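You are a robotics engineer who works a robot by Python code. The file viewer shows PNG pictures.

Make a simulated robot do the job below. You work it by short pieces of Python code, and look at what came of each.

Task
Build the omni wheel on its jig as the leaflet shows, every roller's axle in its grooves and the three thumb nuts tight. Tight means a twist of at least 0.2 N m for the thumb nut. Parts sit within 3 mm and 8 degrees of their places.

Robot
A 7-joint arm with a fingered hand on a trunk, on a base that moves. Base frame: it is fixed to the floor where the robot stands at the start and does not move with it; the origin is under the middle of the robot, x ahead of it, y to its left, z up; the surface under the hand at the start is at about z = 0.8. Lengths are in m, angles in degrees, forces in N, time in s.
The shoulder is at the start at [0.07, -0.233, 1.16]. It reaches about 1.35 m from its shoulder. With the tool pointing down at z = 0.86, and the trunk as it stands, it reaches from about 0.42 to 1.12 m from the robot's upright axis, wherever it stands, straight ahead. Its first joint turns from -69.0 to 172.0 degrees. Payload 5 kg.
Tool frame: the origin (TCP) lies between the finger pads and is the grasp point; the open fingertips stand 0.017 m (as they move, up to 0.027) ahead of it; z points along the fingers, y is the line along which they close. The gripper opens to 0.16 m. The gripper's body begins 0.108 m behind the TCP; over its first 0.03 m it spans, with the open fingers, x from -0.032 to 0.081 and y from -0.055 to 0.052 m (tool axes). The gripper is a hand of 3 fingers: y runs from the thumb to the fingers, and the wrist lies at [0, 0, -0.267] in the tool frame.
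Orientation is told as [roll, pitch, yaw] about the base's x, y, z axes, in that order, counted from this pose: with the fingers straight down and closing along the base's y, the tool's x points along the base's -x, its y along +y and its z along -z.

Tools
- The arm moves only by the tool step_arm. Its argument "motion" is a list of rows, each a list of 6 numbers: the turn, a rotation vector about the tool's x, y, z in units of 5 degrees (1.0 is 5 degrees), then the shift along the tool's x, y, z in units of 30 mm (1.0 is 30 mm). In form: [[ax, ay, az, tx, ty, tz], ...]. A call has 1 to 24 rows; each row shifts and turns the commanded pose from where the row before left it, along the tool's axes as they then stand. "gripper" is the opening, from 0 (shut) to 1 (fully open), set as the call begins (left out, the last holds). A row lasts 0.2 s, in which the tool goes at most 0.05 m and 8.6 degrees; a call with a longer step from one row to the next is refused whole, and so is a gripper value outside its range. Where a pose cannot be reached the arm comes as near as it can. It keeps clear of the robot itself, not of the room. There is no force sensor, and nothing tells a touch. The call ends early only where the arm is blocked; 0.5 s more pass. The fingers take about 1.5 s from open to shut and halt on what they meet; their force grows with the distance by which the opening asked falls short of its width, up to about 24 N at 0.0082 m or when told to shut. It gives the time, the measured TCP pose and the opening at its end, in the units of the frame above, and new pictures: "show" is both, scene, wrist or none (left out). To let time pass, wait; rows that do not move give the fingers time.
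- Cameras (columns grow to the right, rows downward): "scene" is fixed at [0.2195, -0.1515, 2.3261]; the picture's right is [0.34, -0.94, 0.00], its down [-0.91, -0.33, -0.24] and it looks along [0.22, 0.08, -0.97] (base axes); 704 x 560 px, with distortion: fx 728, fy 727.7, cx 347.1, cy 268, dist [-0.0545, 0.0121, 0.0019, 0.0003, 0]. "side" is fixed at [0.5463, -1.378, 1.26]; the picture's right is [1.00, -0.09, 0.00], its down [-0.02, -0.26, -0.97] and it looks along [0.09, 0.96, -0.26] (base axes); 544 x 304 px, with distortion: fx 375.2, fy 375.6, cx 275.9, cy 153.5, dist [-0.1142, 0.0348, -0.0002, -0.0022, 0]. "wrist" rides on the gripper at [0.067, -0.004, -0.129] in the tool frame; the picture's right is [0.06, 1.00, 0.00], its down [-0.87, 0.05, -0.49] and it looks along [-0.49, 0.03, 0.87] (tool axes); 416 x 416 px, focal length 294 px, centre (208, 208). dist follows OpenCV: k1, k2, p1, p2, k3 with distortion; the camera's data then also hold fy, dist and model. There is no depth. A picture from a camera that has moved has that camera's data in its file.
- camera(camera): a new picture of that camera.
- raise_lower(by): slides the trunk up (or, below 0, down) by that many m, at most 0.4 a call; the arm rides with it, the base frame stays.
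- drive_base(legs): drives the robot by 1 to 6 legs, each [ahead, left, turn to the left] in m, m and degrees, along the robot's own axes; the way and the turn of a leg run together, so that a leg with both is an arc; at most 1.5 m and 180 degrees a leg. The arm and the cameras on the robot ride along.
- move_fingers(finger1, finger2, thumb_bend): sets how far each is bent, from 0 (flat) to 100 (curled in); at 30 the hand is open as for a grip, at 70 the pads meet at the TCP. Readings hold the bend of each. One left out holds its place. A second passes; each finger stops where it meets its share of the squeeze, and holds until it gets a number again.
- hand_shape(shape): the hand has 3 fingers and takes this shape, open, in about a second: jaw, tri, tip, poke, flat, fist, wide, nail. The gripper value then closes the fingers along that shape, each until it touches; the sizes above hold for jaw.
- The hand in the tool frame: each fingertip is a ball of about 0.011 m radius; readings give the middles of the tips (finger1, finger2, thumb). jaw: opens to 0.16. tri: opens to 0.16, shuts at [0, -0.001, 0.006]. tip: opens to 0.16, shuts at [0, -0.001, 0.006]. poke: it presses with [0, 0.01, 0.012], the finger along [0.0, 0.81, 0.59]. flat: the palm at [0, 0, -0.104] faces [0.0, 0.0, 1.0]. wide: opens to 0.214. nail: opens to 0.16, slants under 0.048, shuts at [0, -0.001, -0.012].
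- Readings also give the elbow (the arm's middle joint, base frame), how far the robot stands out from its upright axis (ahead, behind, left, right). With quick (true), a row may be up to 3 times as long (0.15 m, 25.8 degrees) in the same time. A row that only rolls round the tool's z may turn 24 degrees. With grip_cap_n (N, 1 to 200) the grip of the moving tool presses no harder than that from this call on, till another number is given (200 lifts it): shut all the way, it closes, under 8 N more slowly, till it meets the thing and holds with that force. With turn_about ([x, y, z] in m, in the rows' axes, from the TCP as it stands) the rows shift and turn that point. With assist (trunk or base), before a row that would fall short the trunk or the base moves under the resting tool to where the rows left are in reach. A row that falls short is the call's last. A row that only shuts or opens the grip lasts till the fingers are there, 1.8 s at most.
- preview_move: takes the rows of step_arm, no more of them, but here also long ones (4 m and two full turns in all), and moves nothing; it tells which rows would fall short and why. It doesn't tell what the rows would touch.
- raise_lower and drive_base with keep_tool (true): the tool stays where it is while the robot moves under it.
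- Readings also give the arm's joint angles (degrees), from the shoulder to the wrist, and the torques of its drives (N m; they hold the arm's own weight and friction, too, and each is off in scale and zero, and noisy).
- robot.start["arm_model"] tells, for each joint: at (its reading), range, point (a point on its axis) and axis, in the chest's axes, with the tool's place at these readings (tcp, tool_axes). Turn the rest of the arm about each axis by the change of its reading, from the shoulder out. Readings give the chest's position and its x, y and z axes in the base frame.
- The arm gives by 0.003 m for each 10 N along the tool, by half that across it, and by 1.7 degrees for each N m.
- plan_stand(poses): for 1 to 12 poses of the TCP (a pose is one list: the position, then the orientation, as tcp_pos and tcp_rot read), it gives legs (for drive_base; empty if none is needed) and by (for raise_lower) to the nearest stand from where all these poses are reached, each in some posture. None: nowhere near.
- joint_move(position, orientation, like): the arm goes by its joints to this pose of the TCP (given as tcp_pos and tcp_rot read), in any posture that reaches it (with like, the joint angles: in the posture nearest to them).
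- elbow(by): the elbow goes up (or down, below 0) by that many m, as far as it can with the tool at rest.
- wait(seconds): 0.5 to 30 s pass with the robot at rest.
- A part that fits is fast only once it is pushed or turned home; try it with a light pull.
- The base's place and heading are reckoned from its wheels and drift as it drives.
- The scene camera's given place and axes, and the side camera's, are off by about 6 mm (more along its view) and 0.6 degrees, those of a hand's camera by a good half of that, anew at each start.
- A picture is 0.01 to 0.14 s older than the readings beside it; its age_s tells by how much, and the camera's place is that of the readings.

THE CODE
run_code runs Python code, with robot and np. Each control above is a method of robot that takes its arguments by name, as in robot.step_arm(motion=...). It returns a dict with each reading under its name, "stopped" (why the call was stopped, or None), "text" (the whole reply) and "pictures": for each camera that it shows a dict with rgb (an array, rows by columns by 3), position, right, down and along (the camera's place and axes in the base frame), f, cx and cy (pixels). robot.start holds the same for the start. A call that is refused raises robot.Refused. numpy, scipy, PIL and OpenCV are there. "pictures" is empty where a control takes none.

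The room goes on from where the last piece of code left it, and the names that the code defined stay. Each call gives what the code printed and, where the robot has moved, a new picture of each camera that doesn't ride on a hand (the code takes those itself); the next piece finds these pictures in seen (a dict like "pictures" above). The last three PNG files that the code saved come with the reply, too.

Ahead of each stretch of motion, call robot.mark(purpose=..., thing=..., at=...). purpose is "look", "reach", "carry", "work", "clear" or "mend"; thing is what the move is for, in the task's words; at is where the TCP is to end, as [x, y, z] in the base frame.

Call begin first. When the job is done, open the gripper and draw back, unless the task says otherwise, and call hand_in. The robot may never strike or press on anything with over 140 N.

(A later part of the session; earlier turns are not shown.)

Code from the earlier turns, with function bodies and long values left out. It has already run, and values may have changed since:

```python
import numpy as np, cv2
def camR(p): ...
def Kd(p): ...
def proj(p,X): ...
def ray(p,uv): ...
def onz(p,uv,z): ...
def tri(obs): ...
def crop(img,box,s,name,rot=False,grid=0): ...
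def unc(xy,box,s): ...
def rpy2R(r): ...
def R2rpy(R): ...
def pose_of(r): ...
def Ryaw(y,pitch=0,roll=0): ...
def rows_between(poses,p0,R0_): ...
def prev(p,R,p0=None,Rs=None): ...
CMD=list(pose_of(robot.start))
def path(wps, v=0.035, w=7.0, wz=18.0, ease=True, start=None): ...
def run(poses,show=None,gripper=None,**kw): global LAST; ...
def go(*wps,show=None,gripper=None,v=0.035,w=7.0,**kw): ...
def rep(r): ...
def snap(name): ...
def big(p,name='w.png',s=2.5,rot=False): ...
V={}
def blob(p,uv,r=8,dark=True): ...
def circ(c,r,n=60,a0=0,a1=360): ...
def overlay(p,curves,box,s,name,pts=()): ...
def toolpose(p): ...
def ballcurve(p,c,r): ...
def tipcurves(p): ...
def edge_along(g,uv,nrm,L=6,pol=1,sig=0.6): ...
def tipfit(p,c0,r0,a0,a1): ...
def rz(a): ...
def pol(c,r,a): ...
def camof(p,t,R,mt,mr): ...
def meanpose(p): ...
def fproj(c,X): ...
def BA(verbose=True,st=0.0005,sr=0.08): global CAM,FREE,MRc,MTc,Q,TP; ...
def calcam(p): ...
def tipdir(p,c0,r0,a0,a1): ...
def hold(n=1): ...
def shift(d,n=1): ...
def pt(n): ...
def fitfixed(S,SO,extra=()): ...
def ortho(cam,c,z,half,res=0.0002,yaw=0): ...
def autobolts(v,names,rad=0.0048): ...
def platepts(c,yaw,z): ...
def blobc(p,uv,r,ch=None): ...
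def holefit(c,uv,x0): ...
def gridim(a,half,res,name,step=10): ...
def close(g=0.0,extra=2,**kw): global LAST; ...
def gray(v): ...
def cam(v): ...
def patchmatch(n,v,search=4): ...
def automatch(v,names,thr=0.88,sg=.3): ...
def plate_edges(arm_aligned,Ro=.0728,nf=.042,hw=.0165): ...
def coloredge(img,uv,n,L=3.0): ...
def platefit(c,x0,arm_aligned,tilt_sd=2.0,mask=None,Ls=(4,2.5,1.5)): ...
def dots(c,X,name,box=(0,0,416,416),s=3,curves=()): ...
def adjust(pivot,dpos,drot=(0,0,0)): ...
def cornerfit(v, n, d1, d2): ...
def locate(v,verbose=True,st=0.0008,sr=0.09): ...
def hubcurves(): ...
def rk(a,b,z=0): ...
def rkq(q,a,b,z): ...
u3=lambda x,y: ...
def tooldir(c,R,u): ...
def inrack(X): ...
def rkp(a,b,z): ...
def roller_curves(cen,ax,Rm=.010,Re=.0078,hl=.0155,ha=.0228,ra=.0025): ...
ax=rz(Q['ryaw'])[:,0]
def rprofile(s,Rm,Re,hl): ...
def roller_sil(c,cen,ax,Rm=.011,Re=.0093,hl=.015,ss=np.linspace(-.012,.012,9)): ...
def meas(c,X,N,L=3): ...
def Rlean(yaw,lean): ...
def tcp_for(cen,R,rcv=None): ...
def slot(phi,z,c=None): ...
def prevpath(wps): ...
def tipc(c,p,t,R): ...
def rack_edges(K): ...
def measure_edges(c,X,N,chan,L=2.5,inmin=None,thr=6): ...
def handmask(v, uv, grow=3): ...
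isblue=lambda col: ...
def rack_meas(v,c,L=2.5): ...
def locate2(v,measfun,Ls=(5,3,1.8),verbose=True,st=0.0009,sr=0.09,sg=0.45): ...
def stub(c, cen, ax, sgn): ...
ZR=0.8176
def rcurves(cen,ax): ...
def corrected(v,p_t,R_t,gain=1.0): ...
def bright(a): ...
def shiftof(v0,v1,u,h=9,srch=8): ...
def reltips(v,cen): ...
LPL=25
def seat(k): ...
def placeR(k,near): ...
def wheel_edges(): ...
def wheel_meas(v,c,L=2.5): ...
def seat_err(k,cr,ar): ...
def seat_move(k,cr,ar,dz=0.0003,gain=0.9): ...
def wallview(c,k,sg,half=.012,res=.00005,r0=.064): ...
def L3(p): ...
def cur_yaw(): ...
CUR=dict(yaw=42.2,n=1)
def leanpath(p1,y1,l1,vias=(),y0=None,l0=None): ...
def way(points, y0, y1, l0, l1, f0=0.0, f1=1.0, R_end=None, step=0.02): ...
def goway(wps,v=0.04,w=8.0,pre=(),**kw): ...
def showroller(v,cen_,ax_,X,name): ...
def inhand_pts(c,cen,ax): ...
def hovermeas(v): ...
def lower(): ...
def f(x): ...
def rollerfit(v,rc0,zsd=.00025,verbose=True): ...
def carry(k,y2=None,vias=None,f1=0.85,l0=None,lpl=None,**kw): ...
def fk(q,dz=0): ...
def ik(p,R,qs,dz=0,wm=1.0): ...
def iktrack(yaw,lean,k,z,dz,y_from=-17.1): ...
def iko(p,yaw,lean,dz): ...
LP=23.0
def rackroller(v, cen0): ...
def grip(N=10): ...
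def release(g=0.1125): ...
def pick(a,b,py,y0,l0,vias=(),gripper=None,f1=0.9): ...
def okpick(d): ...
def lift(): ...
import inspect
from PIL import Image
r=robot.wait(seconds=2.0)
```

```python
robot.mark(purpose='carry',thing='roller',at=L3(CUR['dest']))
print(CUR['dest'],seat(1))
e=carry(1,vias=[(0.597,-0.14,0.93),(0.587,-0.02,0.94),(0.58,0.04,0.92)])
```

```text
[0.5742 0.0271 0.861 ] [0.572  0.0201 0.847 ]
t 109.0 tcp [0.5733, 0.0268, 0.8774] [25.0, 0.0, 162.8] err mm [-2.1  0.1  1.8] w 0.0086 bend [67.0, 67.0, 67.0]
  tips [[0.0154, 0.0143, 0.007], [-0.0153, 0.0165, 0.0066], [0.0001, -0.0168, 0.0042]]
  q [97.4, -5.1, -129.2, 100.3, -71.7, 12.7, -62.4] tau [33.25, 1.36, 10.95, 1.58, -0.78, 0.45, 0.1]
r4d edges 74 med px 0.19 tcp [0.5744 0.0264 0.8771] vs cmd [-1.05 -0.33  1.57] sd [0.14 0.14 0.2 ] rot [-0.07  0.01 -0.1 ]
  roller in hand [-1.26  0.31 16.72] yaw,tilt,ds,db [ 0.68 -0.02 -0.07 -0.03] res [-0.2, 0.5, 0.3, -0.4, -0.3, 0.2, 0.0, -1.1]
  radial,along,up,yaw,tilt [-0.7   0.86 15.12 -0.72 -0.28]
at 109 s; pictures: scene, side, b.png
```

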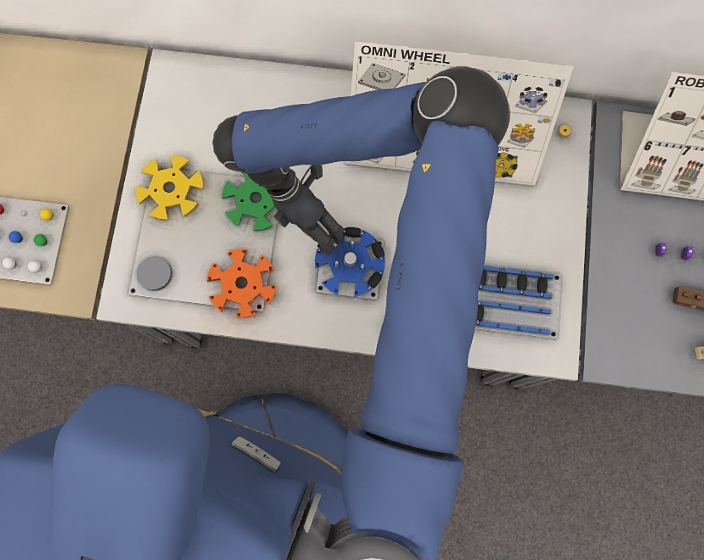

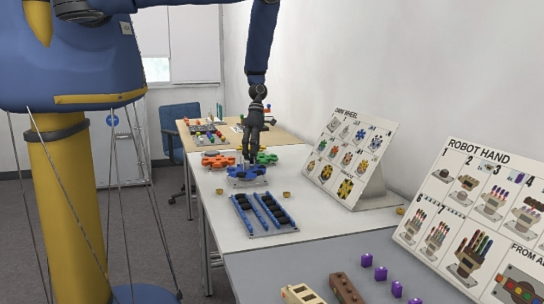

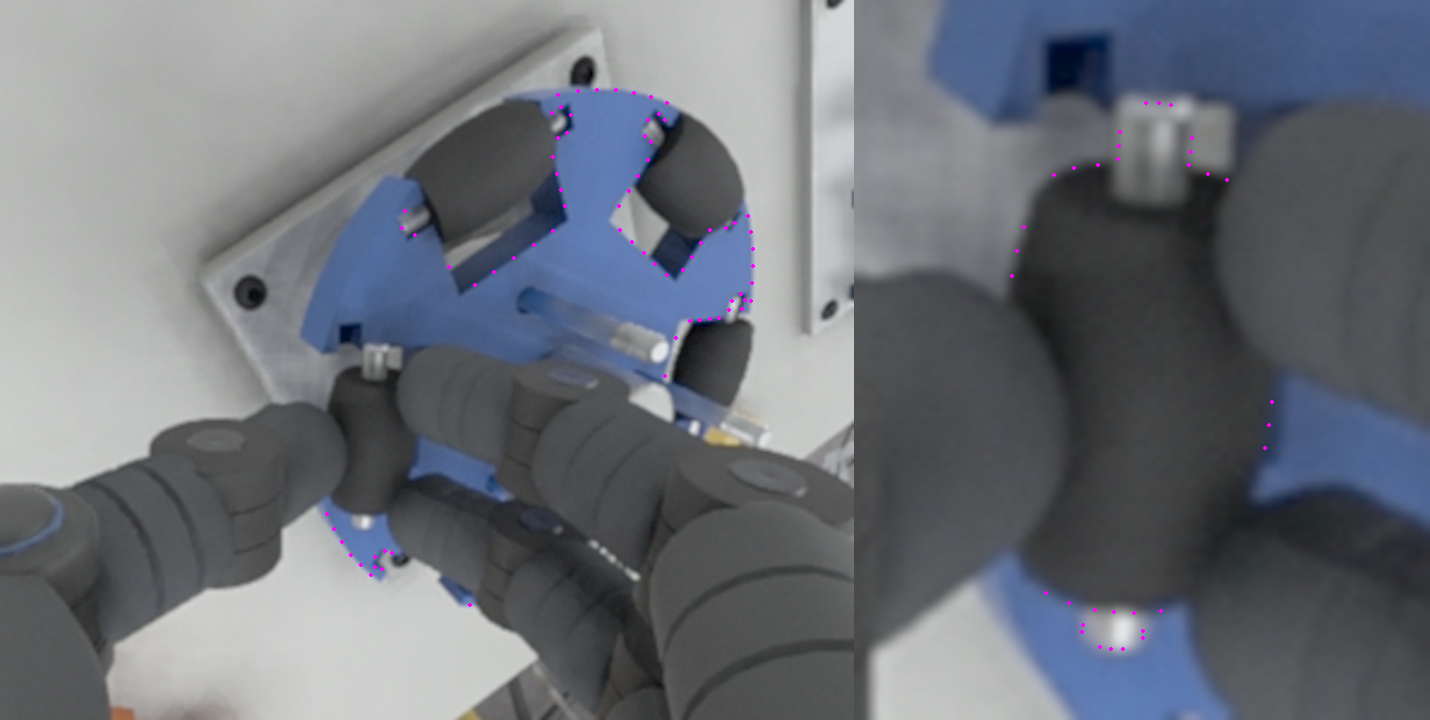

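```python
e=lower()
```

```text
t 110.2 tcp [0.5755, 0.0278, 0.8622] [25.0, -0.3, 163.5] err mm [-0.8  0.7  1.9] w 0.0087 bend [67.0, 67.0, 68.0]
  tips [[0.0151, 0.0156, 0.0074], [-0.0153, 0.0165, 0.0066], [0.0001, -0.0168, 0.0042]]
  q [96.2, -5.6, -130.0, 99.0, -71.3, 12.0, -63.3] tau [31.88, 0.9, 9.27, 2.54, -0.38, 0.23, 0.07]
r4e edges 77 med px 0.29 tcp [0.5764 0.0273 0.8623] vs cmd [0.14 0.17 1.92] sd [0.14 0.17 0.21] rot [0.04 0.11 0.  ]
  by hand pose: radial,along,up [ 0.78 -0.88  0.24]
at 110 s; pictures: scene, side, c.png
```

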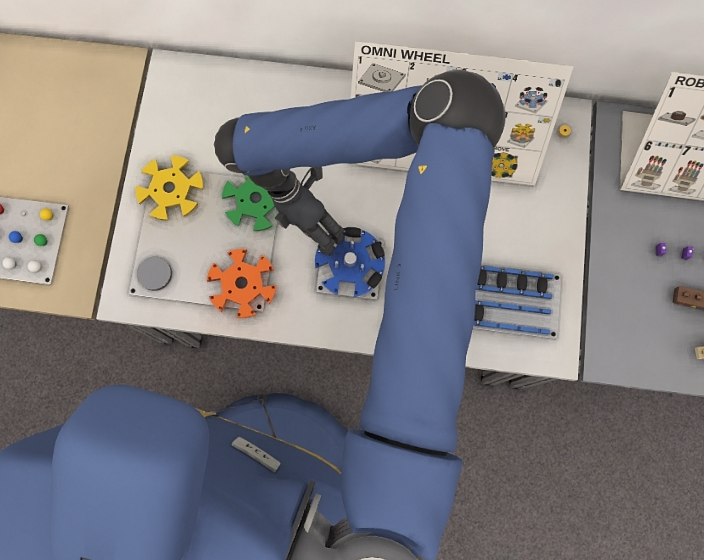

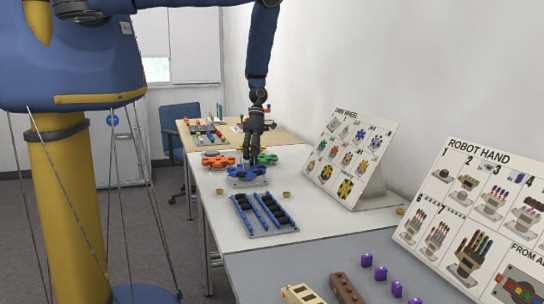

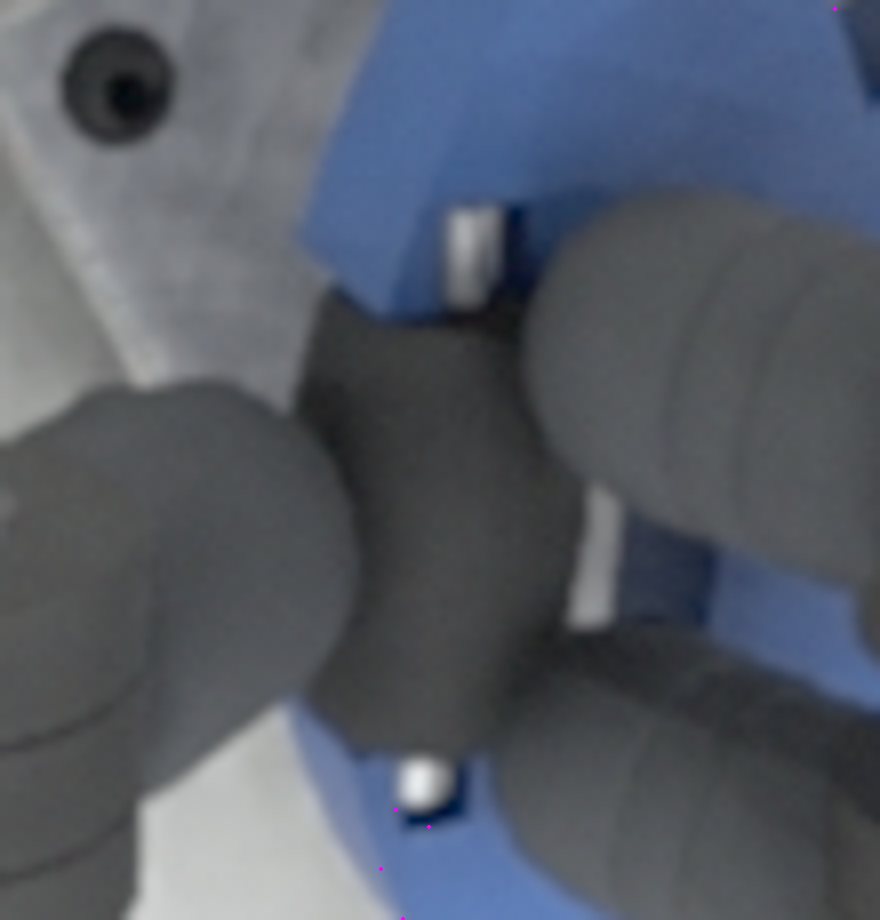

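```python
cr,ar=rollerfit('r4e',CUR['rin'],zsd=.001); print(np.round(seat_err(1,cr,ar),2))
c=dict(CAM['r4e']); c['rgb']=bright(c['rgb'])
a=dots(c,inhand_pts(c,cr,ar)[0],None,(185,130,250,230),9)
b=dots(c,inhand_pts(c,seat(1),ar)[0],None,(185,130,250,230),9)
c2=dict(CAM['r4d']); c2['rgb']=bright(c2['rgb'])
d=dots(c2,inhand_pts(c2,CUR['cr'],CUR['ar'])[0],None,(185,130,250,230),9)
Image.fromarray(np.hstack([np.array(a),np.array(b),np.array(d)])).save('b.png')
```

```text
roller in hand [-2.49  0.35 16.67] yaw,tilt,ds,db [ 1.45  0.06 -0.45 -1.25] res [-0.3, -0.6, 0.1, 0.1, 0.7, -0.0, -0.3, 0.2]
[ 0.76  0.35  0.31 -0.71 -0.55]
at 110 s; pictures: b.png
```

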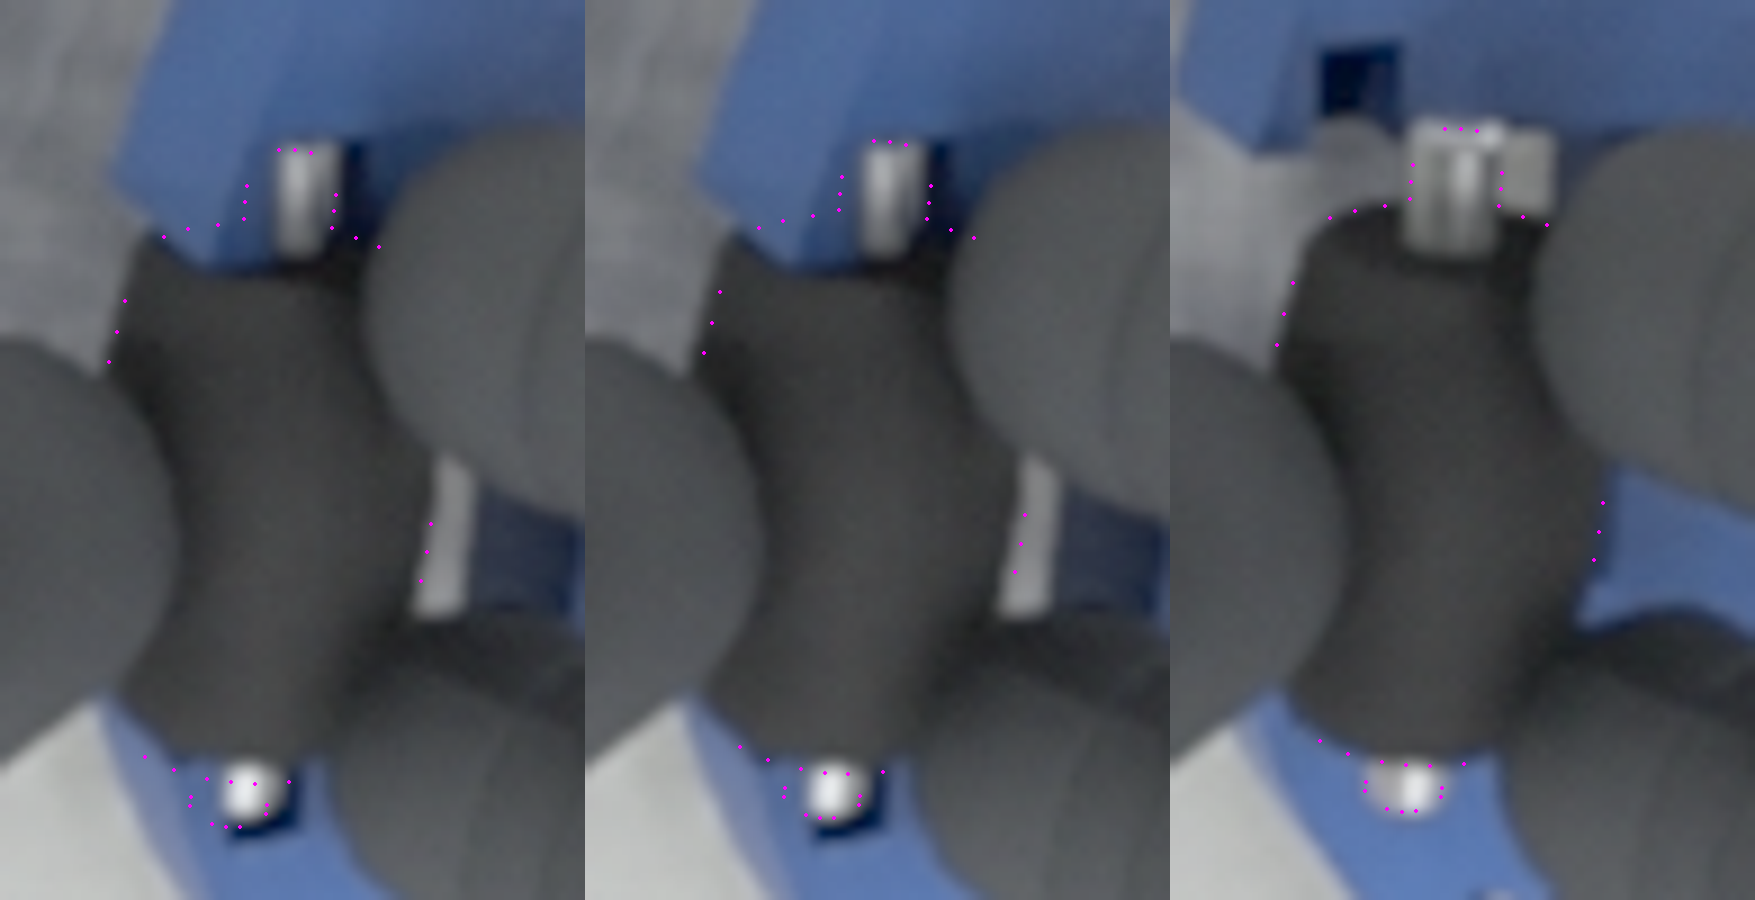

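```python
release()
```

```text
r4f edges 76 med px 0.24 tcp [0.58   0.0395 0.8857] vs cmd [0.23 0.97 0.36] sd [0.16 0.17 0.26] rot [ 0.07  0.06 -0.04]
at 113 s; pictures: scene, side, c.png
```

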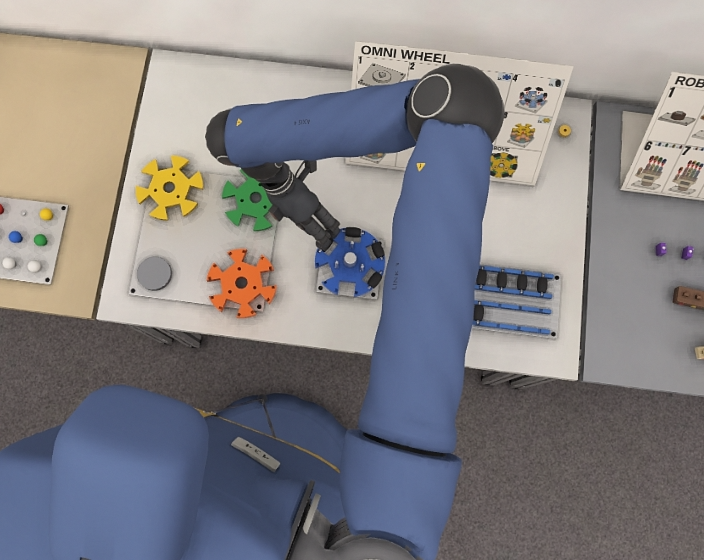

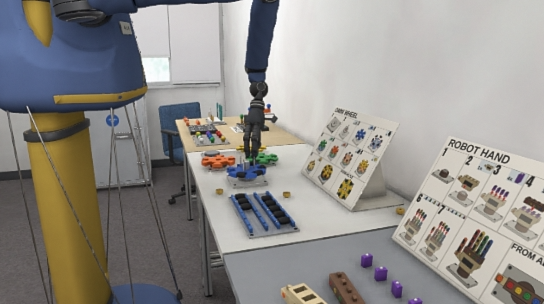

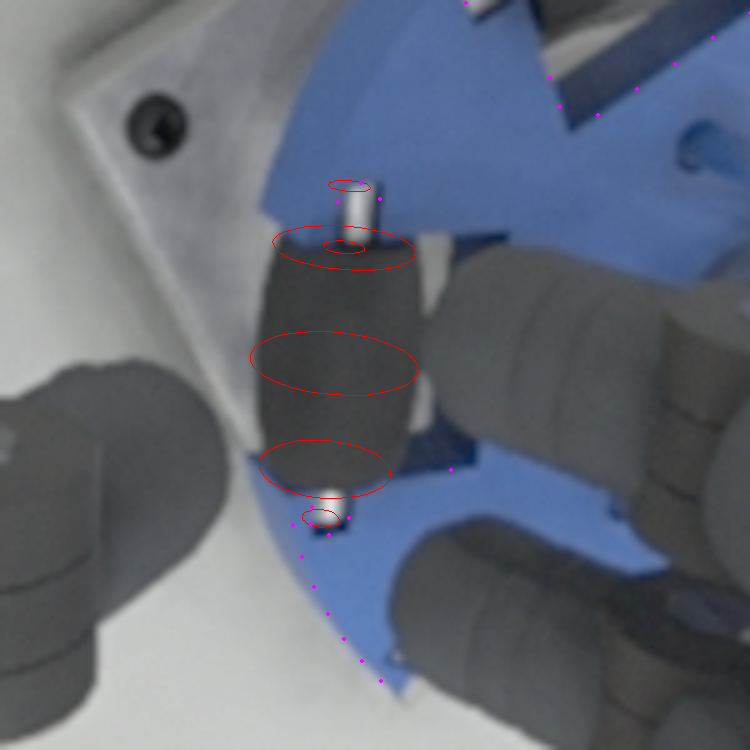

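```python
CUR['dest']=tcp_for(seat(2),Rlean(222.88,LPL))
print(CUR['y2'],CUR['dest'],rkp(.038,.0645,ZR))
d=pick(0.038,0.0645,192.55,CUR['y2'],LPL,vias=[(0.585,0.045,0.925),(0.595,-0.03,0.94),(0.605,-0.15,0.925)])
print(okpick(d))
Image.fromarray(bright(V[CUR['name']+'b']['rgb'])).resize((832,832),Image.LANCZOS).save('b.png')
```

```text
162.8818180685673 [0.5046 0.0112 0.861 ] [ 0.6125 -0.27    0.8176]
t 115.2 tcp [0.6122, -0.2629, 0.8495] [22.9, 0.1, -167.6] err mm [ 1.2  0.4 -0.3] w 0.0172 bend [65.0, 66.0, 66.0]
  tips [[0.0159, 0.0204, 0.0069], [-0.0148, 0.0197, 0.0062], [-0.0002, -0.021, 0.0053]]
  q [96.4, 24.0, -135.9, 115.3, -70.7, -17.9, -102.0] tau [32.09, -0.54, 8.31, 4.95, -0.68, -0.15, 0.05]
r5a edges 95 med px 0.13 tcp [ 0.612  -0.2632  0.8485] vs cmd [ 0.94  0.07 -1.32] sd [0.1  0.09 0.16] rot [ 0.15 -0.04 -0.14]
  roller along 0.4 sideways [0.01 0.04] 12
r5b edges 71 med px 0.12 tcp [ 0.6107 -0.2627  0.834 ] vs cmd [0.11 0.6  1.28] sd [0.13 0.13 0.16] rot [ 0.29 -0.16 -0.28]
  off target [-0.74  0.53  2.17] tau [32.22, -0.64, 8.94, 4.69, -0.78, -0.23, 0.11]
  tips rel [[15.2, -14.0, 18.0], [-15.5, -13.0, 18.3], [-0.7, 24.8, 3.4]]
False
at 116 s; pictures: scene, side, b.png
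```

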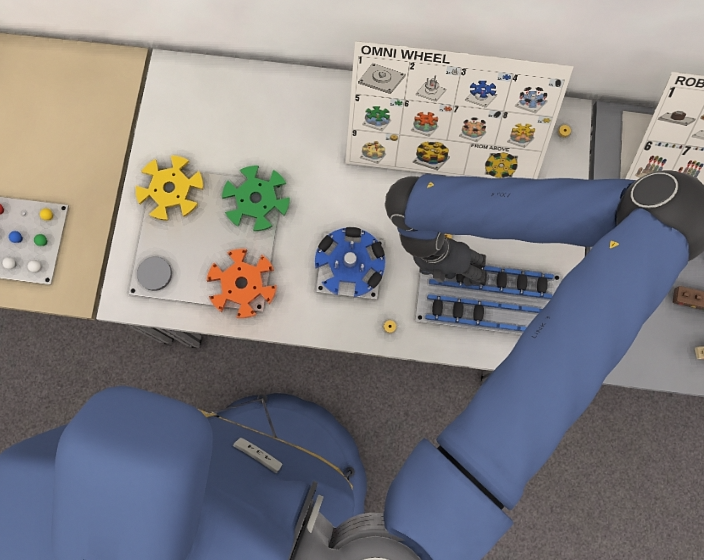

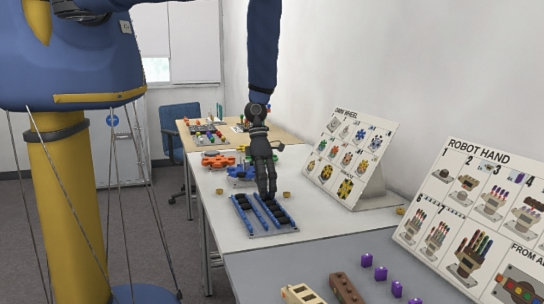

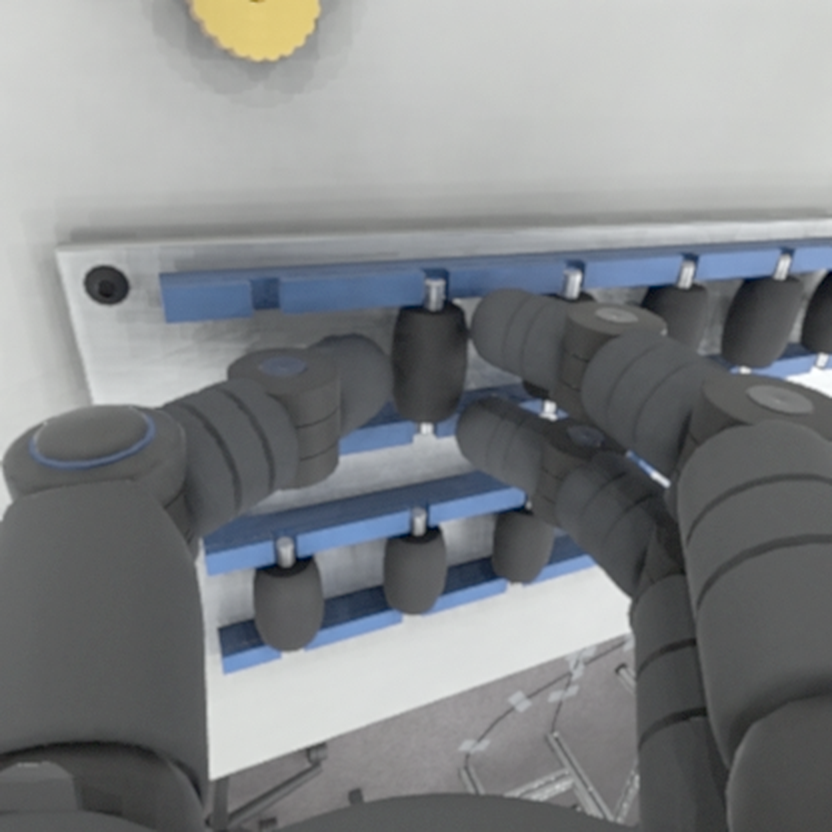

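```python
def nudge(dz_extra=0.0003,gain=0.8):
    d=CUR['d']/1000; mv=-d*gain; mv[2]=-d[2]+dz_extra
    r=run(shift(mv,1)+[(CMD[0]+mv,CMD[1].copy())]); v=CUR['name']+'b'; snap(v); c,X=locate2(v,rack_meas); d=(TP[v][0]-CUR['pk'])*1000; print('  off target',d.round(2),'tau',r['joint torques']); reltips(v,CUR['cen']); CUR['d']=d; return d
d=nudge(); print(okpick(d))
```

```text
r5b edges 66 med px 0.11 tcp [ 0.6107 -0.2624  0.8324] vs cmd [-0.48  1.28  1.56] sd [0.13 0.12 0.15] rot [ 0.31 -0.18 -0.25]
  off target [-0.74  0.79  0.57] tau [31.5, -0.83, 8.32, 3.99, -0.59, -0.25, -0.02]
  tips rel [[15.3, -13.7, 16.4], [-15.4, -12.7, 16.7], [-0.5, 24.7, 3.6]]
True
at 117 s; pictures: scene, side
```

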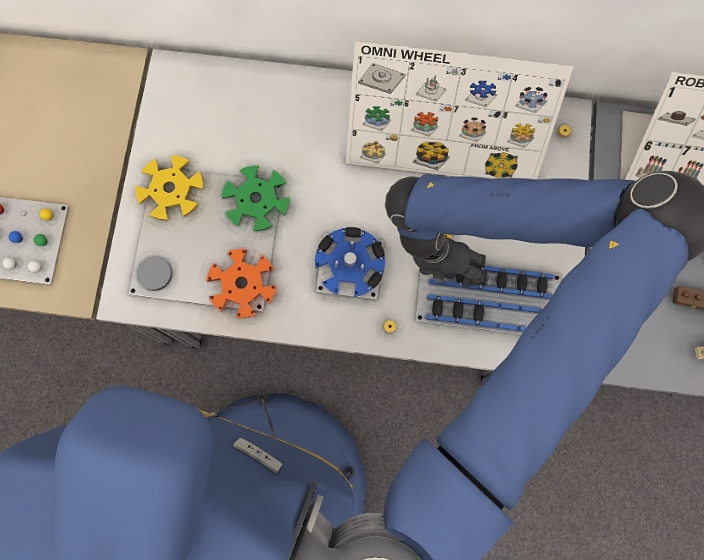

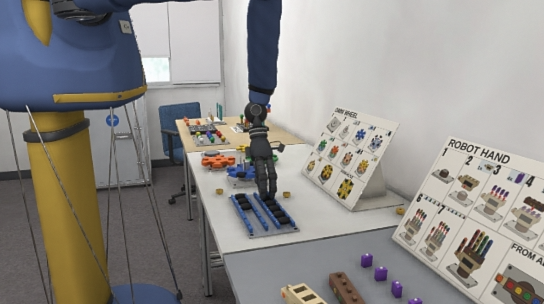

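```python
w=grip()
```

```text
t 118.2 tcp [0.6114, -0.2638, 0.8318] [22.9, 0.4, -167.5] err mm [ 0.2 -0.1  0.9] w 0.0136 bend [67.0, 67.0, 67.0]
  tips [[0.0152, 0.0173, 0.0064], [-0.0147, 0.0175, 0.0062], [0.0005, -0.0181, 0.0042]]
  q [94.9, 23.6, -136.2, 114.0, -69.9, -19.0, -102.4] tau [31.85, -1.48, 9.57, 3.92, -0.49, 0.05, 0.03]
r5c edges 67 med px 0.14 tcp [ 0.6114 -0.2625  0.8317] vs cmd [0.27 1.24 0.79] sd [0.13 0.15 0.17] rot [ 0.26 -0.28 -0.19]
  tips rel [[15.4, -10.8, 15.0], [-14.6, -10.9, 15.1], [0.7, 22.6, 3.1]]
  roller in hand [-0.61  0.77 15.87] yaw,tilt,ds,db [-1.58 -0.    0.39  0.24] res [0.5, 0.0, -0.3, 0.7, 0.2, -0.2, 0.0, -0.2]
  width over expected 1.1 in groove 0.72
at 118 s; pictures: scene, side, a.png
```

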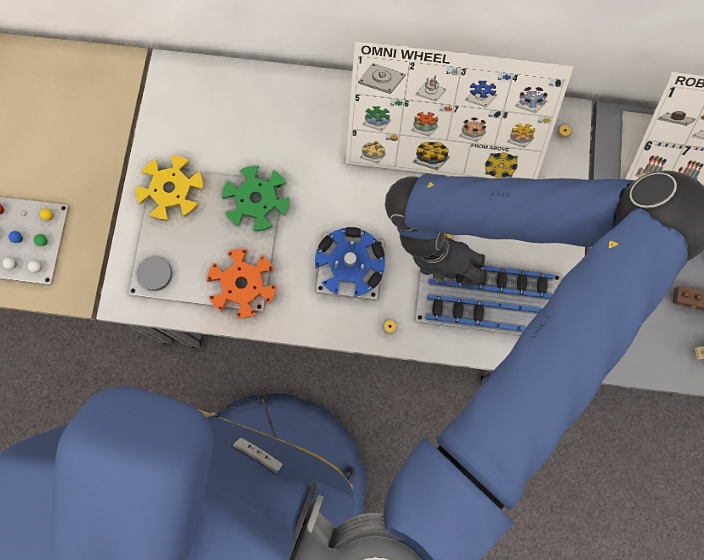

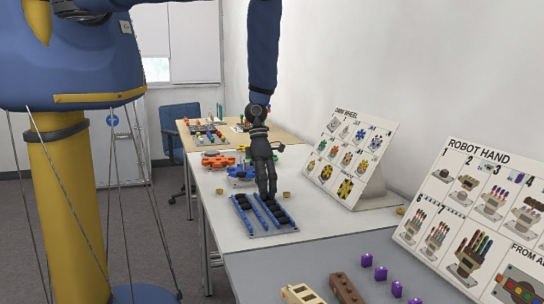

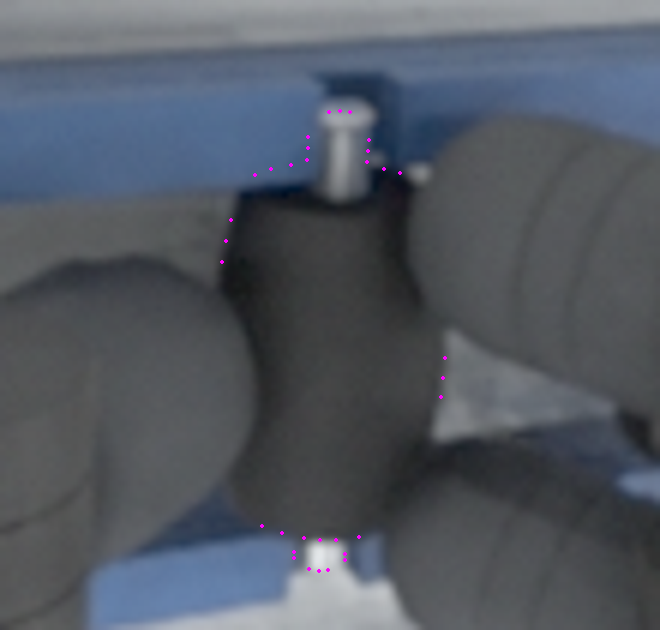

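```python
ok=lift(); print(ok)
if ok: e=carry(2,y2=222.88,vias=[(0.59,-0.19,0.925),(0.53,-0.05,0.945),(0.497,0.018,0.925)])
```

```text
t 119.7 tcp [0.6123, -0.2648, 0.8397] [22.9, 0.4, -167.5] err mm [ 1.  -0.3  0.8] w 0.0131 bend [68.0, 67.0, 67.0]
  tips [[0.0149, 0.0162, 0.0065], [-0.0152, 0.0163, 0.0061], [0.0005, -0.0181, 0.0042]]
  q [95.6, 24.1, -136.0, 114.6, -70.3, -18.7, -102.4] tau [32.63, -0.58, 9.61, 4.75, -0.69, -0.27, 0.05]
r5g edges 67 med px 0.11 tcp [ 0.6124 -0.2636  0.8399] vs cmd [1.03 0.85 1.04] sd [0.12 0.12 0.17] rot [ 0.32 -0.29 -0.21]
  roller in hand [-0.52  0.24 16.27] yaw,tilt,ds,db [0.22 0.03 0.26 0.05] res [0.3, 0.3, -0.5, 0.8, 0.0, -0.2, -0.0, -0.3]
  tips closed by mm 0.82
True
t 122.5 tcp [0.5053, 0.0115, 0.8759] [24.9, 0.0, -137.2] err mm [0.1 0.1 0.8] w 0.0131 bend [68.0, 68.0, 67.0]
  tips [[0.0149, 0.0162, 0.0065], [-0.0152, 0.0163, 0.0061], [0.0006, -0.0175, 0.0041]]
  q [98.8, -10.8, -132.6, 121.4, -72.5, -16.2, -92.6] tau [28.67, 2.43, 8.81, 4.93, -0.83, -0.1, 0.03]
r5d edges 75 med px 0.17 tcp [0.5066 0.0125 0.8754] vs cmd [1.42 1.06 0.28] sd [0.11 0.15 0.2 ] rot [ 0.13  0.01 -0.07]
  roller in hand [-0.55  0.25 16.29] yaw,tilt,ds,db [-0.47 -0.01 -0.07  0.05] res [-0.1, -0.0, 0.1, -0.1, -0.1, 0.1, 0.0, 0.2]
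  radial,along,up,yaw,tilt [-0.18 -1.75 13.76  0.35  0.12]
at 122 s; pictures: scene, side, a.png, b.png
```

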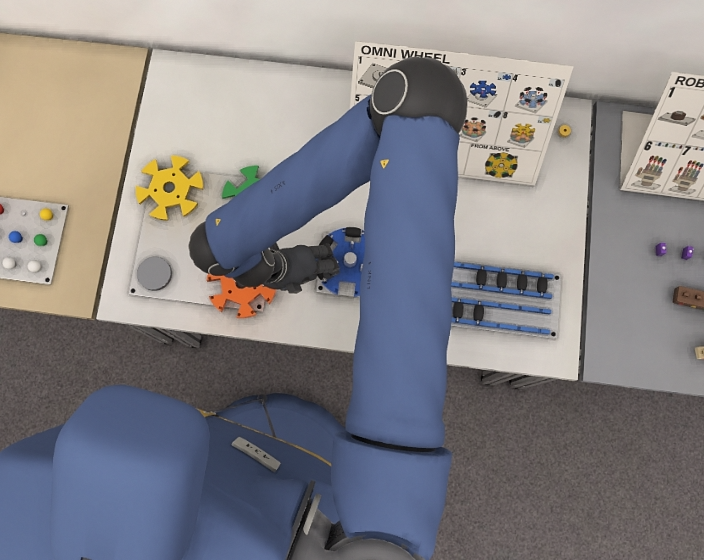

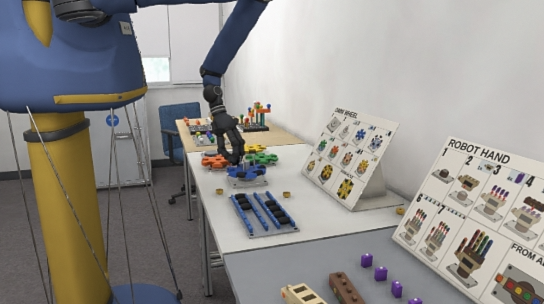

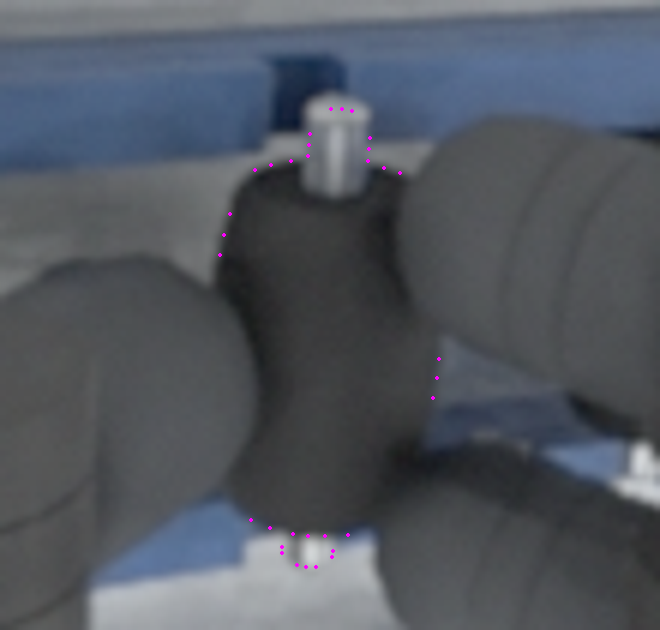

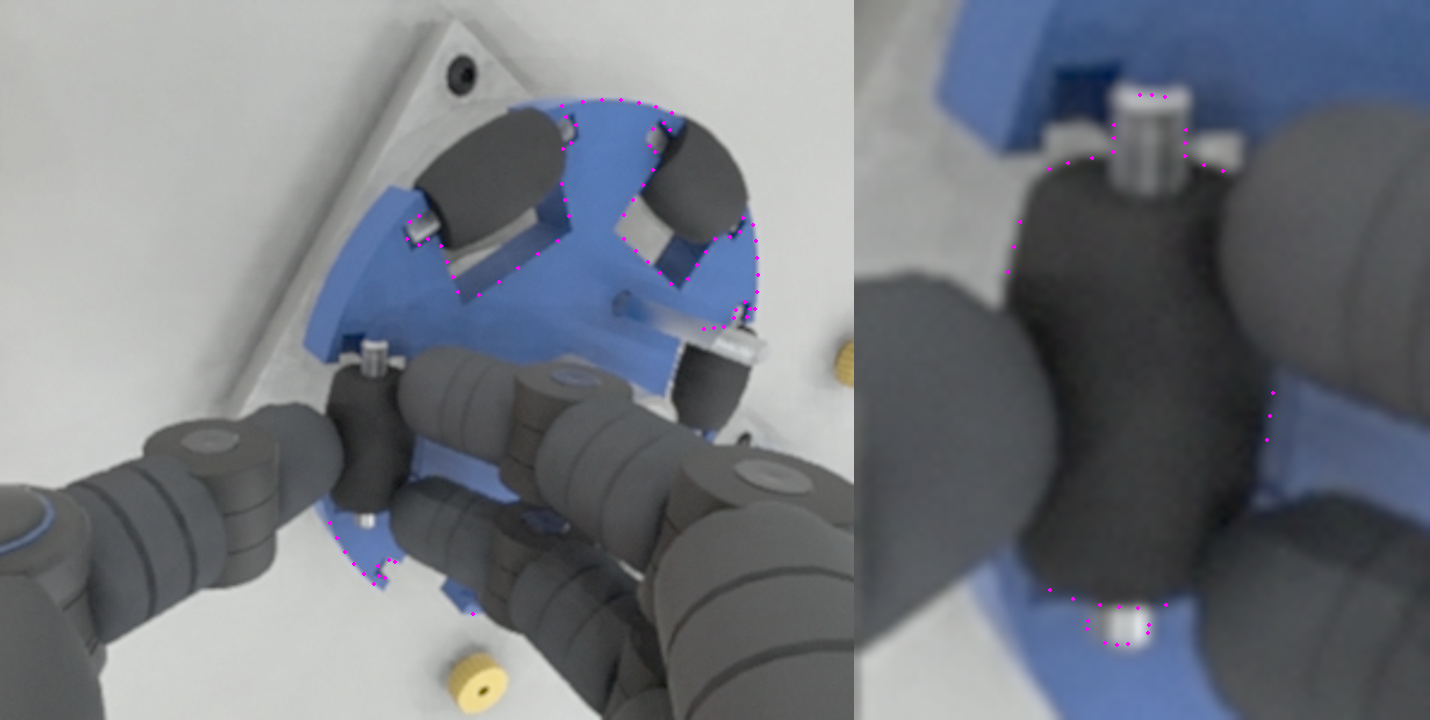

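```python
e=lower()
```

```text
t 123.7 tcp [0.5049, 0.0107, 0.8625] [24.8, 0.1, -137.2] err mm [1.  0.2 1.2] w 0.0131 bend [68.0, 68.0, 67.0]
  tips [[0.0149, 0.0162, 0.0065], [-0.0152, 0.0163, 0.0061], [0.0006, -0.0175, 0.0041]]
  q [97.6, -11.0, -133.5, 120.6, -72.2, -17.4, -92.7] tau [28.53, 1.18, 8.35, 5.05, -0.88, -0.21, -0.02]
r5e edges 76 med px 0.17 tcp [0.5043 0.0114 0.8623] vs cmd [0.39 0.97 1.01] sd [0.11 0.14 0.2 ] rot [ 0.25 -0.04  0.19]
  by hand pose: radial,along,up [0.63 0.58 0.62]
at 124 s; pictures: scene, side, c.png
```

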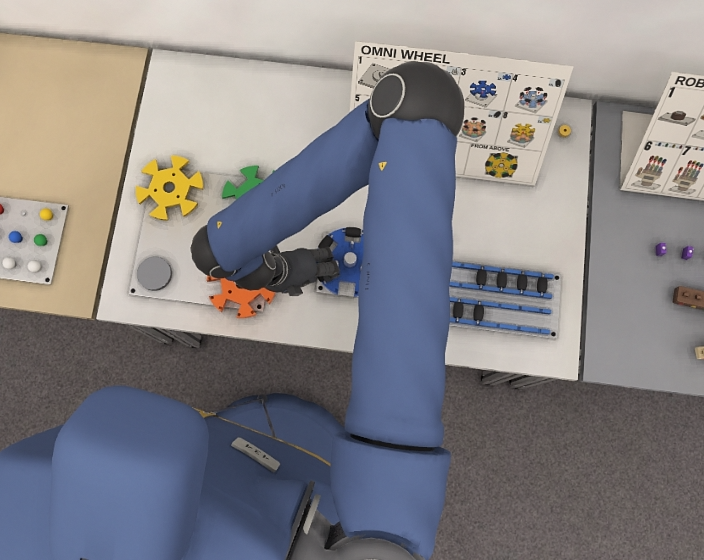

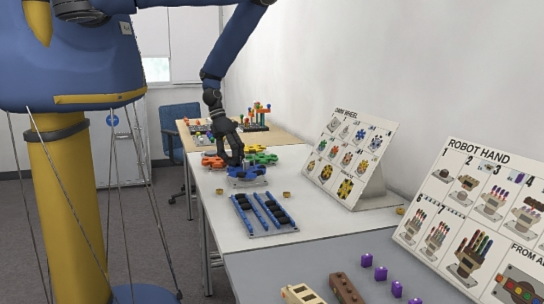

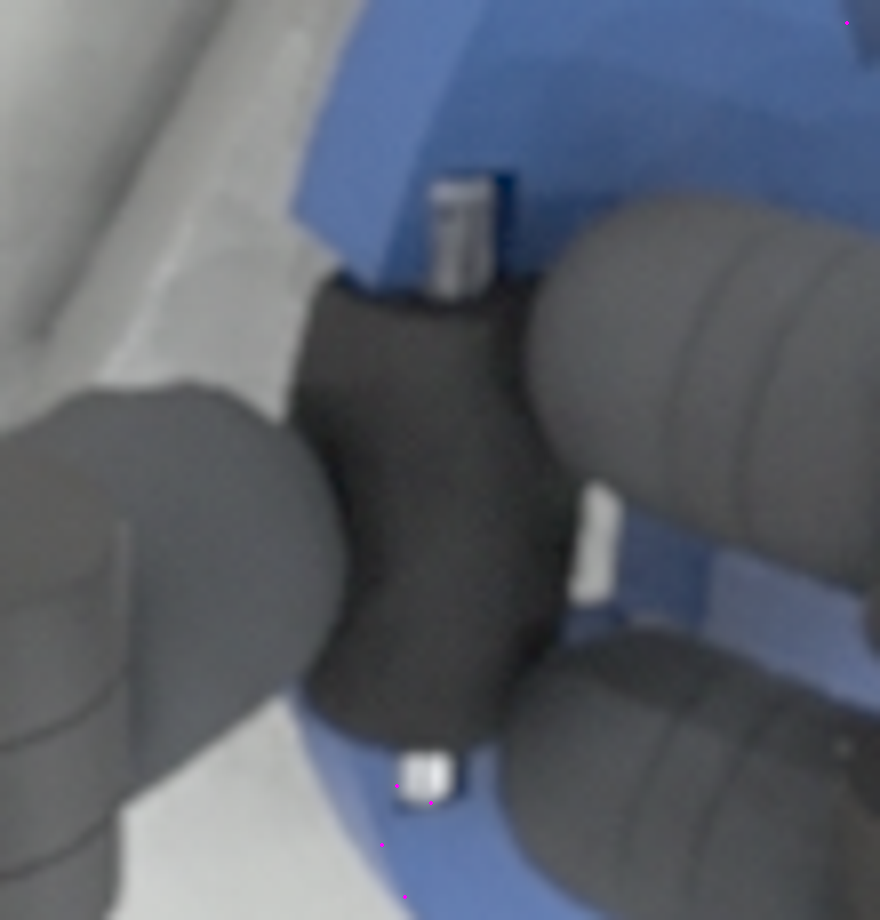

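```python
release()
```

```text
r5f edges 100 med px 0.19 tcp [0.4957 0.0191 0.8867] vs cmd [-0.09 -0.2   0.46] sd [0.12 0.17 0.26] rot [ 0.02 -0.11 -0.03]
at 126 s; pictures: scene, side, c.png
```

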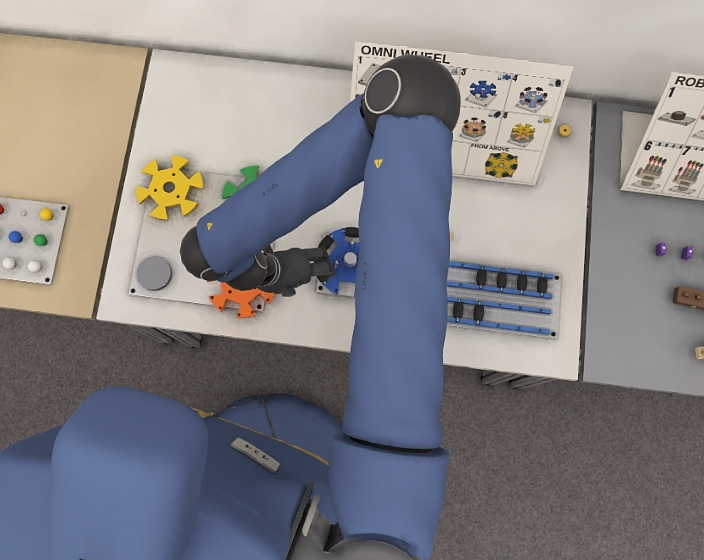

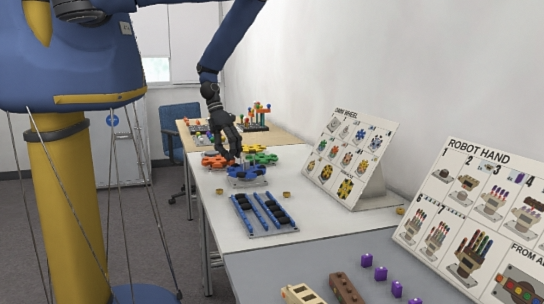

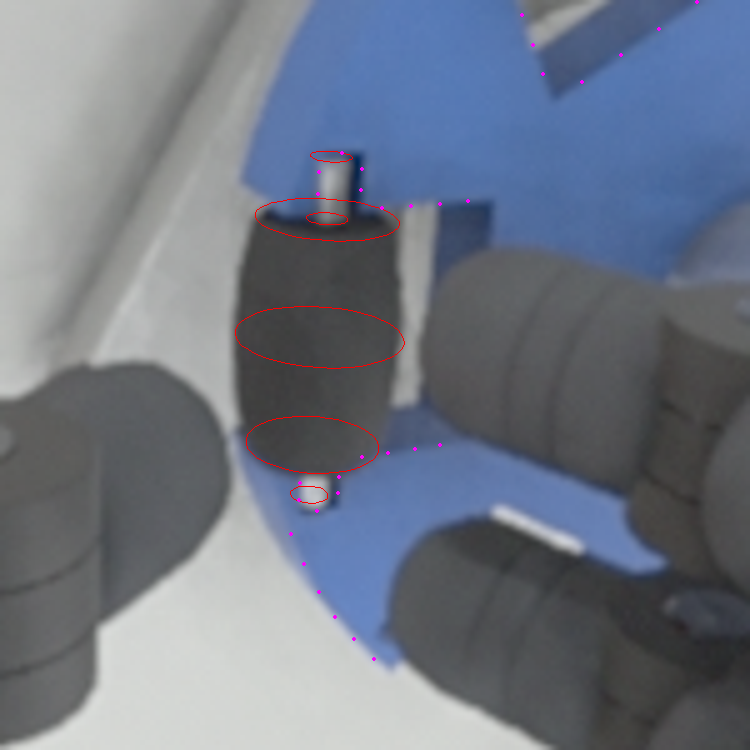

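```python
def pick(a,b,py,y0,l0,vias=(),gripper=None,f1=0.9,f0=0.03):
    CUR['n']+=1; n='r%d'%CUR['n']; R1=Rlean(py,LP); sl=rkp(a,b,ZR); pk=tcp_for(sl,R1)
    robot.mark(purpose='reach',thing='roller',at=L3(pk))
    r=goway(way(list(vias)+[pk+[0,0,.045],pk+[0,0,.018]],y0,py,l0,LP,f0,f1),gripper=gripper); rep(r)
    if r['stopped']: return None
    v=n+'a'; snap(v); c,X=locate2(v,rack_meas); cen=rackroller(v,sl); cen=(cen+sl+ax*((cen-sl)@ax))/2
    pk=tcp_for(cen,R1); q,Rq=corrected(v,pk,R1,0.6); q[2]=pk[2]-.0011-0.25*(TP[v][0][2]-V[v]['cmd'][0][2])
    r=run([(q+[0,0,d],Rq) for d in (.011,.005,.0015,0)]); v=n+'b'; snap(v); c,X=locate2(v,rack_meas); d=(TP[v][0]-pk)*1000; print('  off target',d.round(2),'tau',r['joint torques']); reltips(v,cen)
    CUR.update(cen=cen,pk=pk,py=py,name=n,d=d,X=X,slot=sl); return d
CUR['dest']=tcp_for(seat(3),Rlean(282.88,LPL))
d=pick(0.038,0.0215,192.55,CUR['y2'],LPL,vias=[(0.493,0.02,0.93),(0.53,-0.06,0.945),(0.60,-0.22,0.925)])
if okpick(d): grip()
```

```text
t 128.7 tcp [0.6188, -0.3048, 0.8487] [22.9, 0.1, -167.2] err mm [-1.6  0.5 -1.1] w 0.0185 bend [66.0, 66.0, 65.0]
  tips [[0.015, 0.019, 0.0064], [-0.0151, 0.0194, 0.0061], [0.0003, -0.0212, 0.0056]]
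  q [97.7, 28.0, -137.6, 115.2, -69.0, -18.9, -106.9] tau [31.62, -0.29, 8.18, 4.38, -0.69, -0.25, 0.0]
r6a edges 120 med px 0.2 tcp [ 0.6203 -0.3038  0.8503] vs cmd [-0.07  1.46  0.4 ] sd [0.1  0.13 0.19] rot [0.08 0.07 0.18]
  roller along 0.4 sideways [-0.08  0.14] 12
r6b edges 80 med px 0.14 tcp [ 0.6213 -0.3051  0.8318] vs cmd [0.46 1.02 1.11] sd [0.15 0.14 0.17] rot [-0.07 -0.09 -0.2 ]
  off target [ 0.5   0.14 -0.1 ] tau [30.44, 0.82, 7.94, 4.94, -0.64, -0.19, -0.09]
  tips rel [[15.4, -13.2, 15.8], [-14.7, -13.3, 16.1], [0.9, 24.0, 2.5]]
t 131.4 tcp [0.6205, -0.3064, 0.8309] [23.3, 0.1, -167.8] err mm [-0.3 -0.3  0.3] w 0.0125 bend [67.0, 67.0, 67.0]
  tips [[0.0154, 0.0166, 0.006], [-0.0152, 0.0172, 0.0059], [0.0007, -0.018, 0.0054]]
  q [94.5, 29.2, -134.7, 113.6, -71.6, -20.7, -107.4] tau [31.05, -0.45, 9.09, 4.89, -0.52, -0.2, 0.01]
r6c edges 72 med px 0.13 tcp [ 0.6213 -0.3057  0.8314] vs cmd [0.47 0.39 0.76] sd [0.12 0.16 0.17] rot [-0.25 -0.11 -0.18]
  tips rel [[15.7, -11.4, 14.9], [-14.9, -11.8, 15.2], [1.2, 20.7, 1.7]]
  roller in hand [-0.86  1.16 15.14] yaw,tilt,ds,db [-0.23  0.01  0.47  0.01] res [-0.1, 0.1, -0.2, 1.0, 0.2, -0.1, 0.0, 0.1]
  width over expected -1.0 in groove -0.81
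at 131 s; pictures: scene, side, a.png
```

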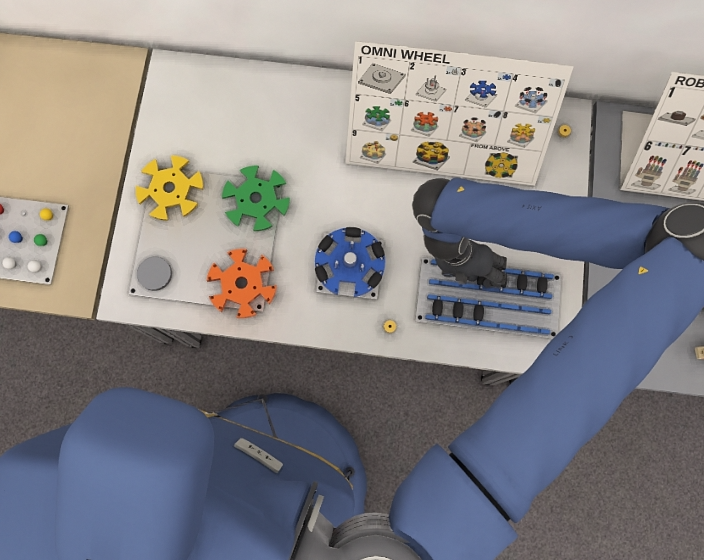

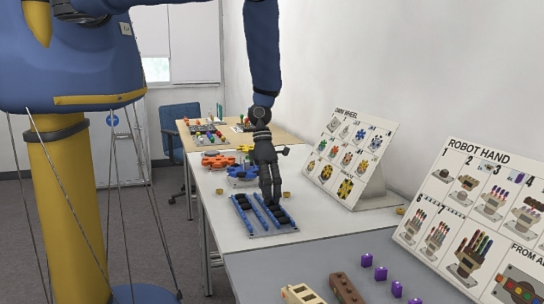

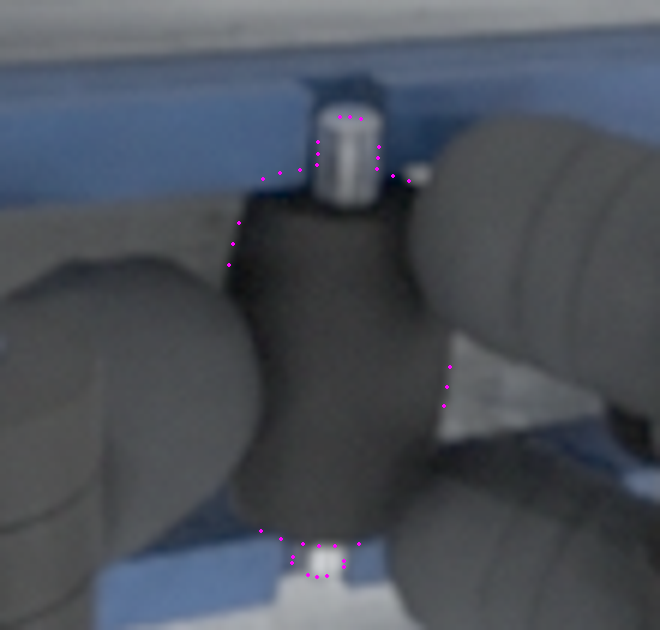

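```python
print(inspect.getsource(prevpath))
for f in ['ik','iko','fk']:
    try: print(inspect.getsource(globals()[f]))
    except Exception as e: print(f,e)
R2=Rlean(282.88,LPL); hov=tcp_for(seat(3)+[0,0,.0135],R2,CUR['rc']); print(hov)
vias=[(0.58,-0.24,0.885),(0.478,-0.115,0.895)]
w=way([CMD[0]+[0,0,.038]]+vias+[hov+[0,0,.012],hov],192.55,282.88,LP,LPL,0.08,0.9)
print(prevpath(w))
```

```text
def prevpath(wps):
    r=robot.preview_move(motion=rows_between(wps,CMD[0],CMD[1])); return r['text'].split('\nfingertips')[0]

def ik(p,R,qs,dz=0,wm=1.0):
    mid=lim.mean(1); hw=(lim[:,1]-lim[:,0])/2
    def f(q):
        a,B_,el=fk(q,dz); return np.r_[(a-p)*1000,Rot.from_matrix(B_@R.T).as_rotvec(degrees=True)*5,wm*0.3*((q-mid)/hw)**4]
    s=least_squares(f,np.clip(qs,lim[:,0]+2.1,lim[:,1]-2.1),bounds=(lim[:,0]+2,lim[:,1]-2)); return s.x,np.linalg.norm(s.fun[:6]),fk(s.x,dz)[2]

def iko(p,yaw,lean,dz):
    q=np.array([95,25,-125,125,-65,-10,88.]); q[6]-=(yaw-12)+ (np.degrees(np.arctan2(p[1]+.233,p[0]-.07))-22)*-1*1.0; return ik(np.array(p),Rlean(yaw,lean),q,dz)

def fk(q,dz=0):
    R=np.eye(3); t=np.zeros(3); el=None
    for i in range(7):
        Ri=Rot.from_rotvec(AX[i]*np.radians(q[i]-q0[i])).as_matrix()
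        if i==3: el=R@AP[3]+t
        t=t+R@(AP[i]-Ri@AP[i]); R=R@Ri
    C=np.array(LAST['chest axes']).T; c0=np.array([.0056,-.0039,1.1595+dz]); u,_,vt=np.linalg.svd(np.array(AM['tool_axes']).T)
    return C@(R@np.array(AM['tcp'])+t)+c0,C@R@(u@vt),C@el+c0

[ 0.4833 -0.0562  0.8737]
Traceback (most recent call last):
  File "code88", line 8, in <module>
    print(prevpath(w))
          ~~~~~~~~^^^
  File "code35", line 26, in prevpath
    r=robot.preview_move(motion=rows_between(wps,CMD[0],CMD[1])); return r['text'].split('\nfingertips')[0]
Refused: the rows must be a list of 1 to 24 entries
at 131 s; pictures: none, as the robot has not moved
```

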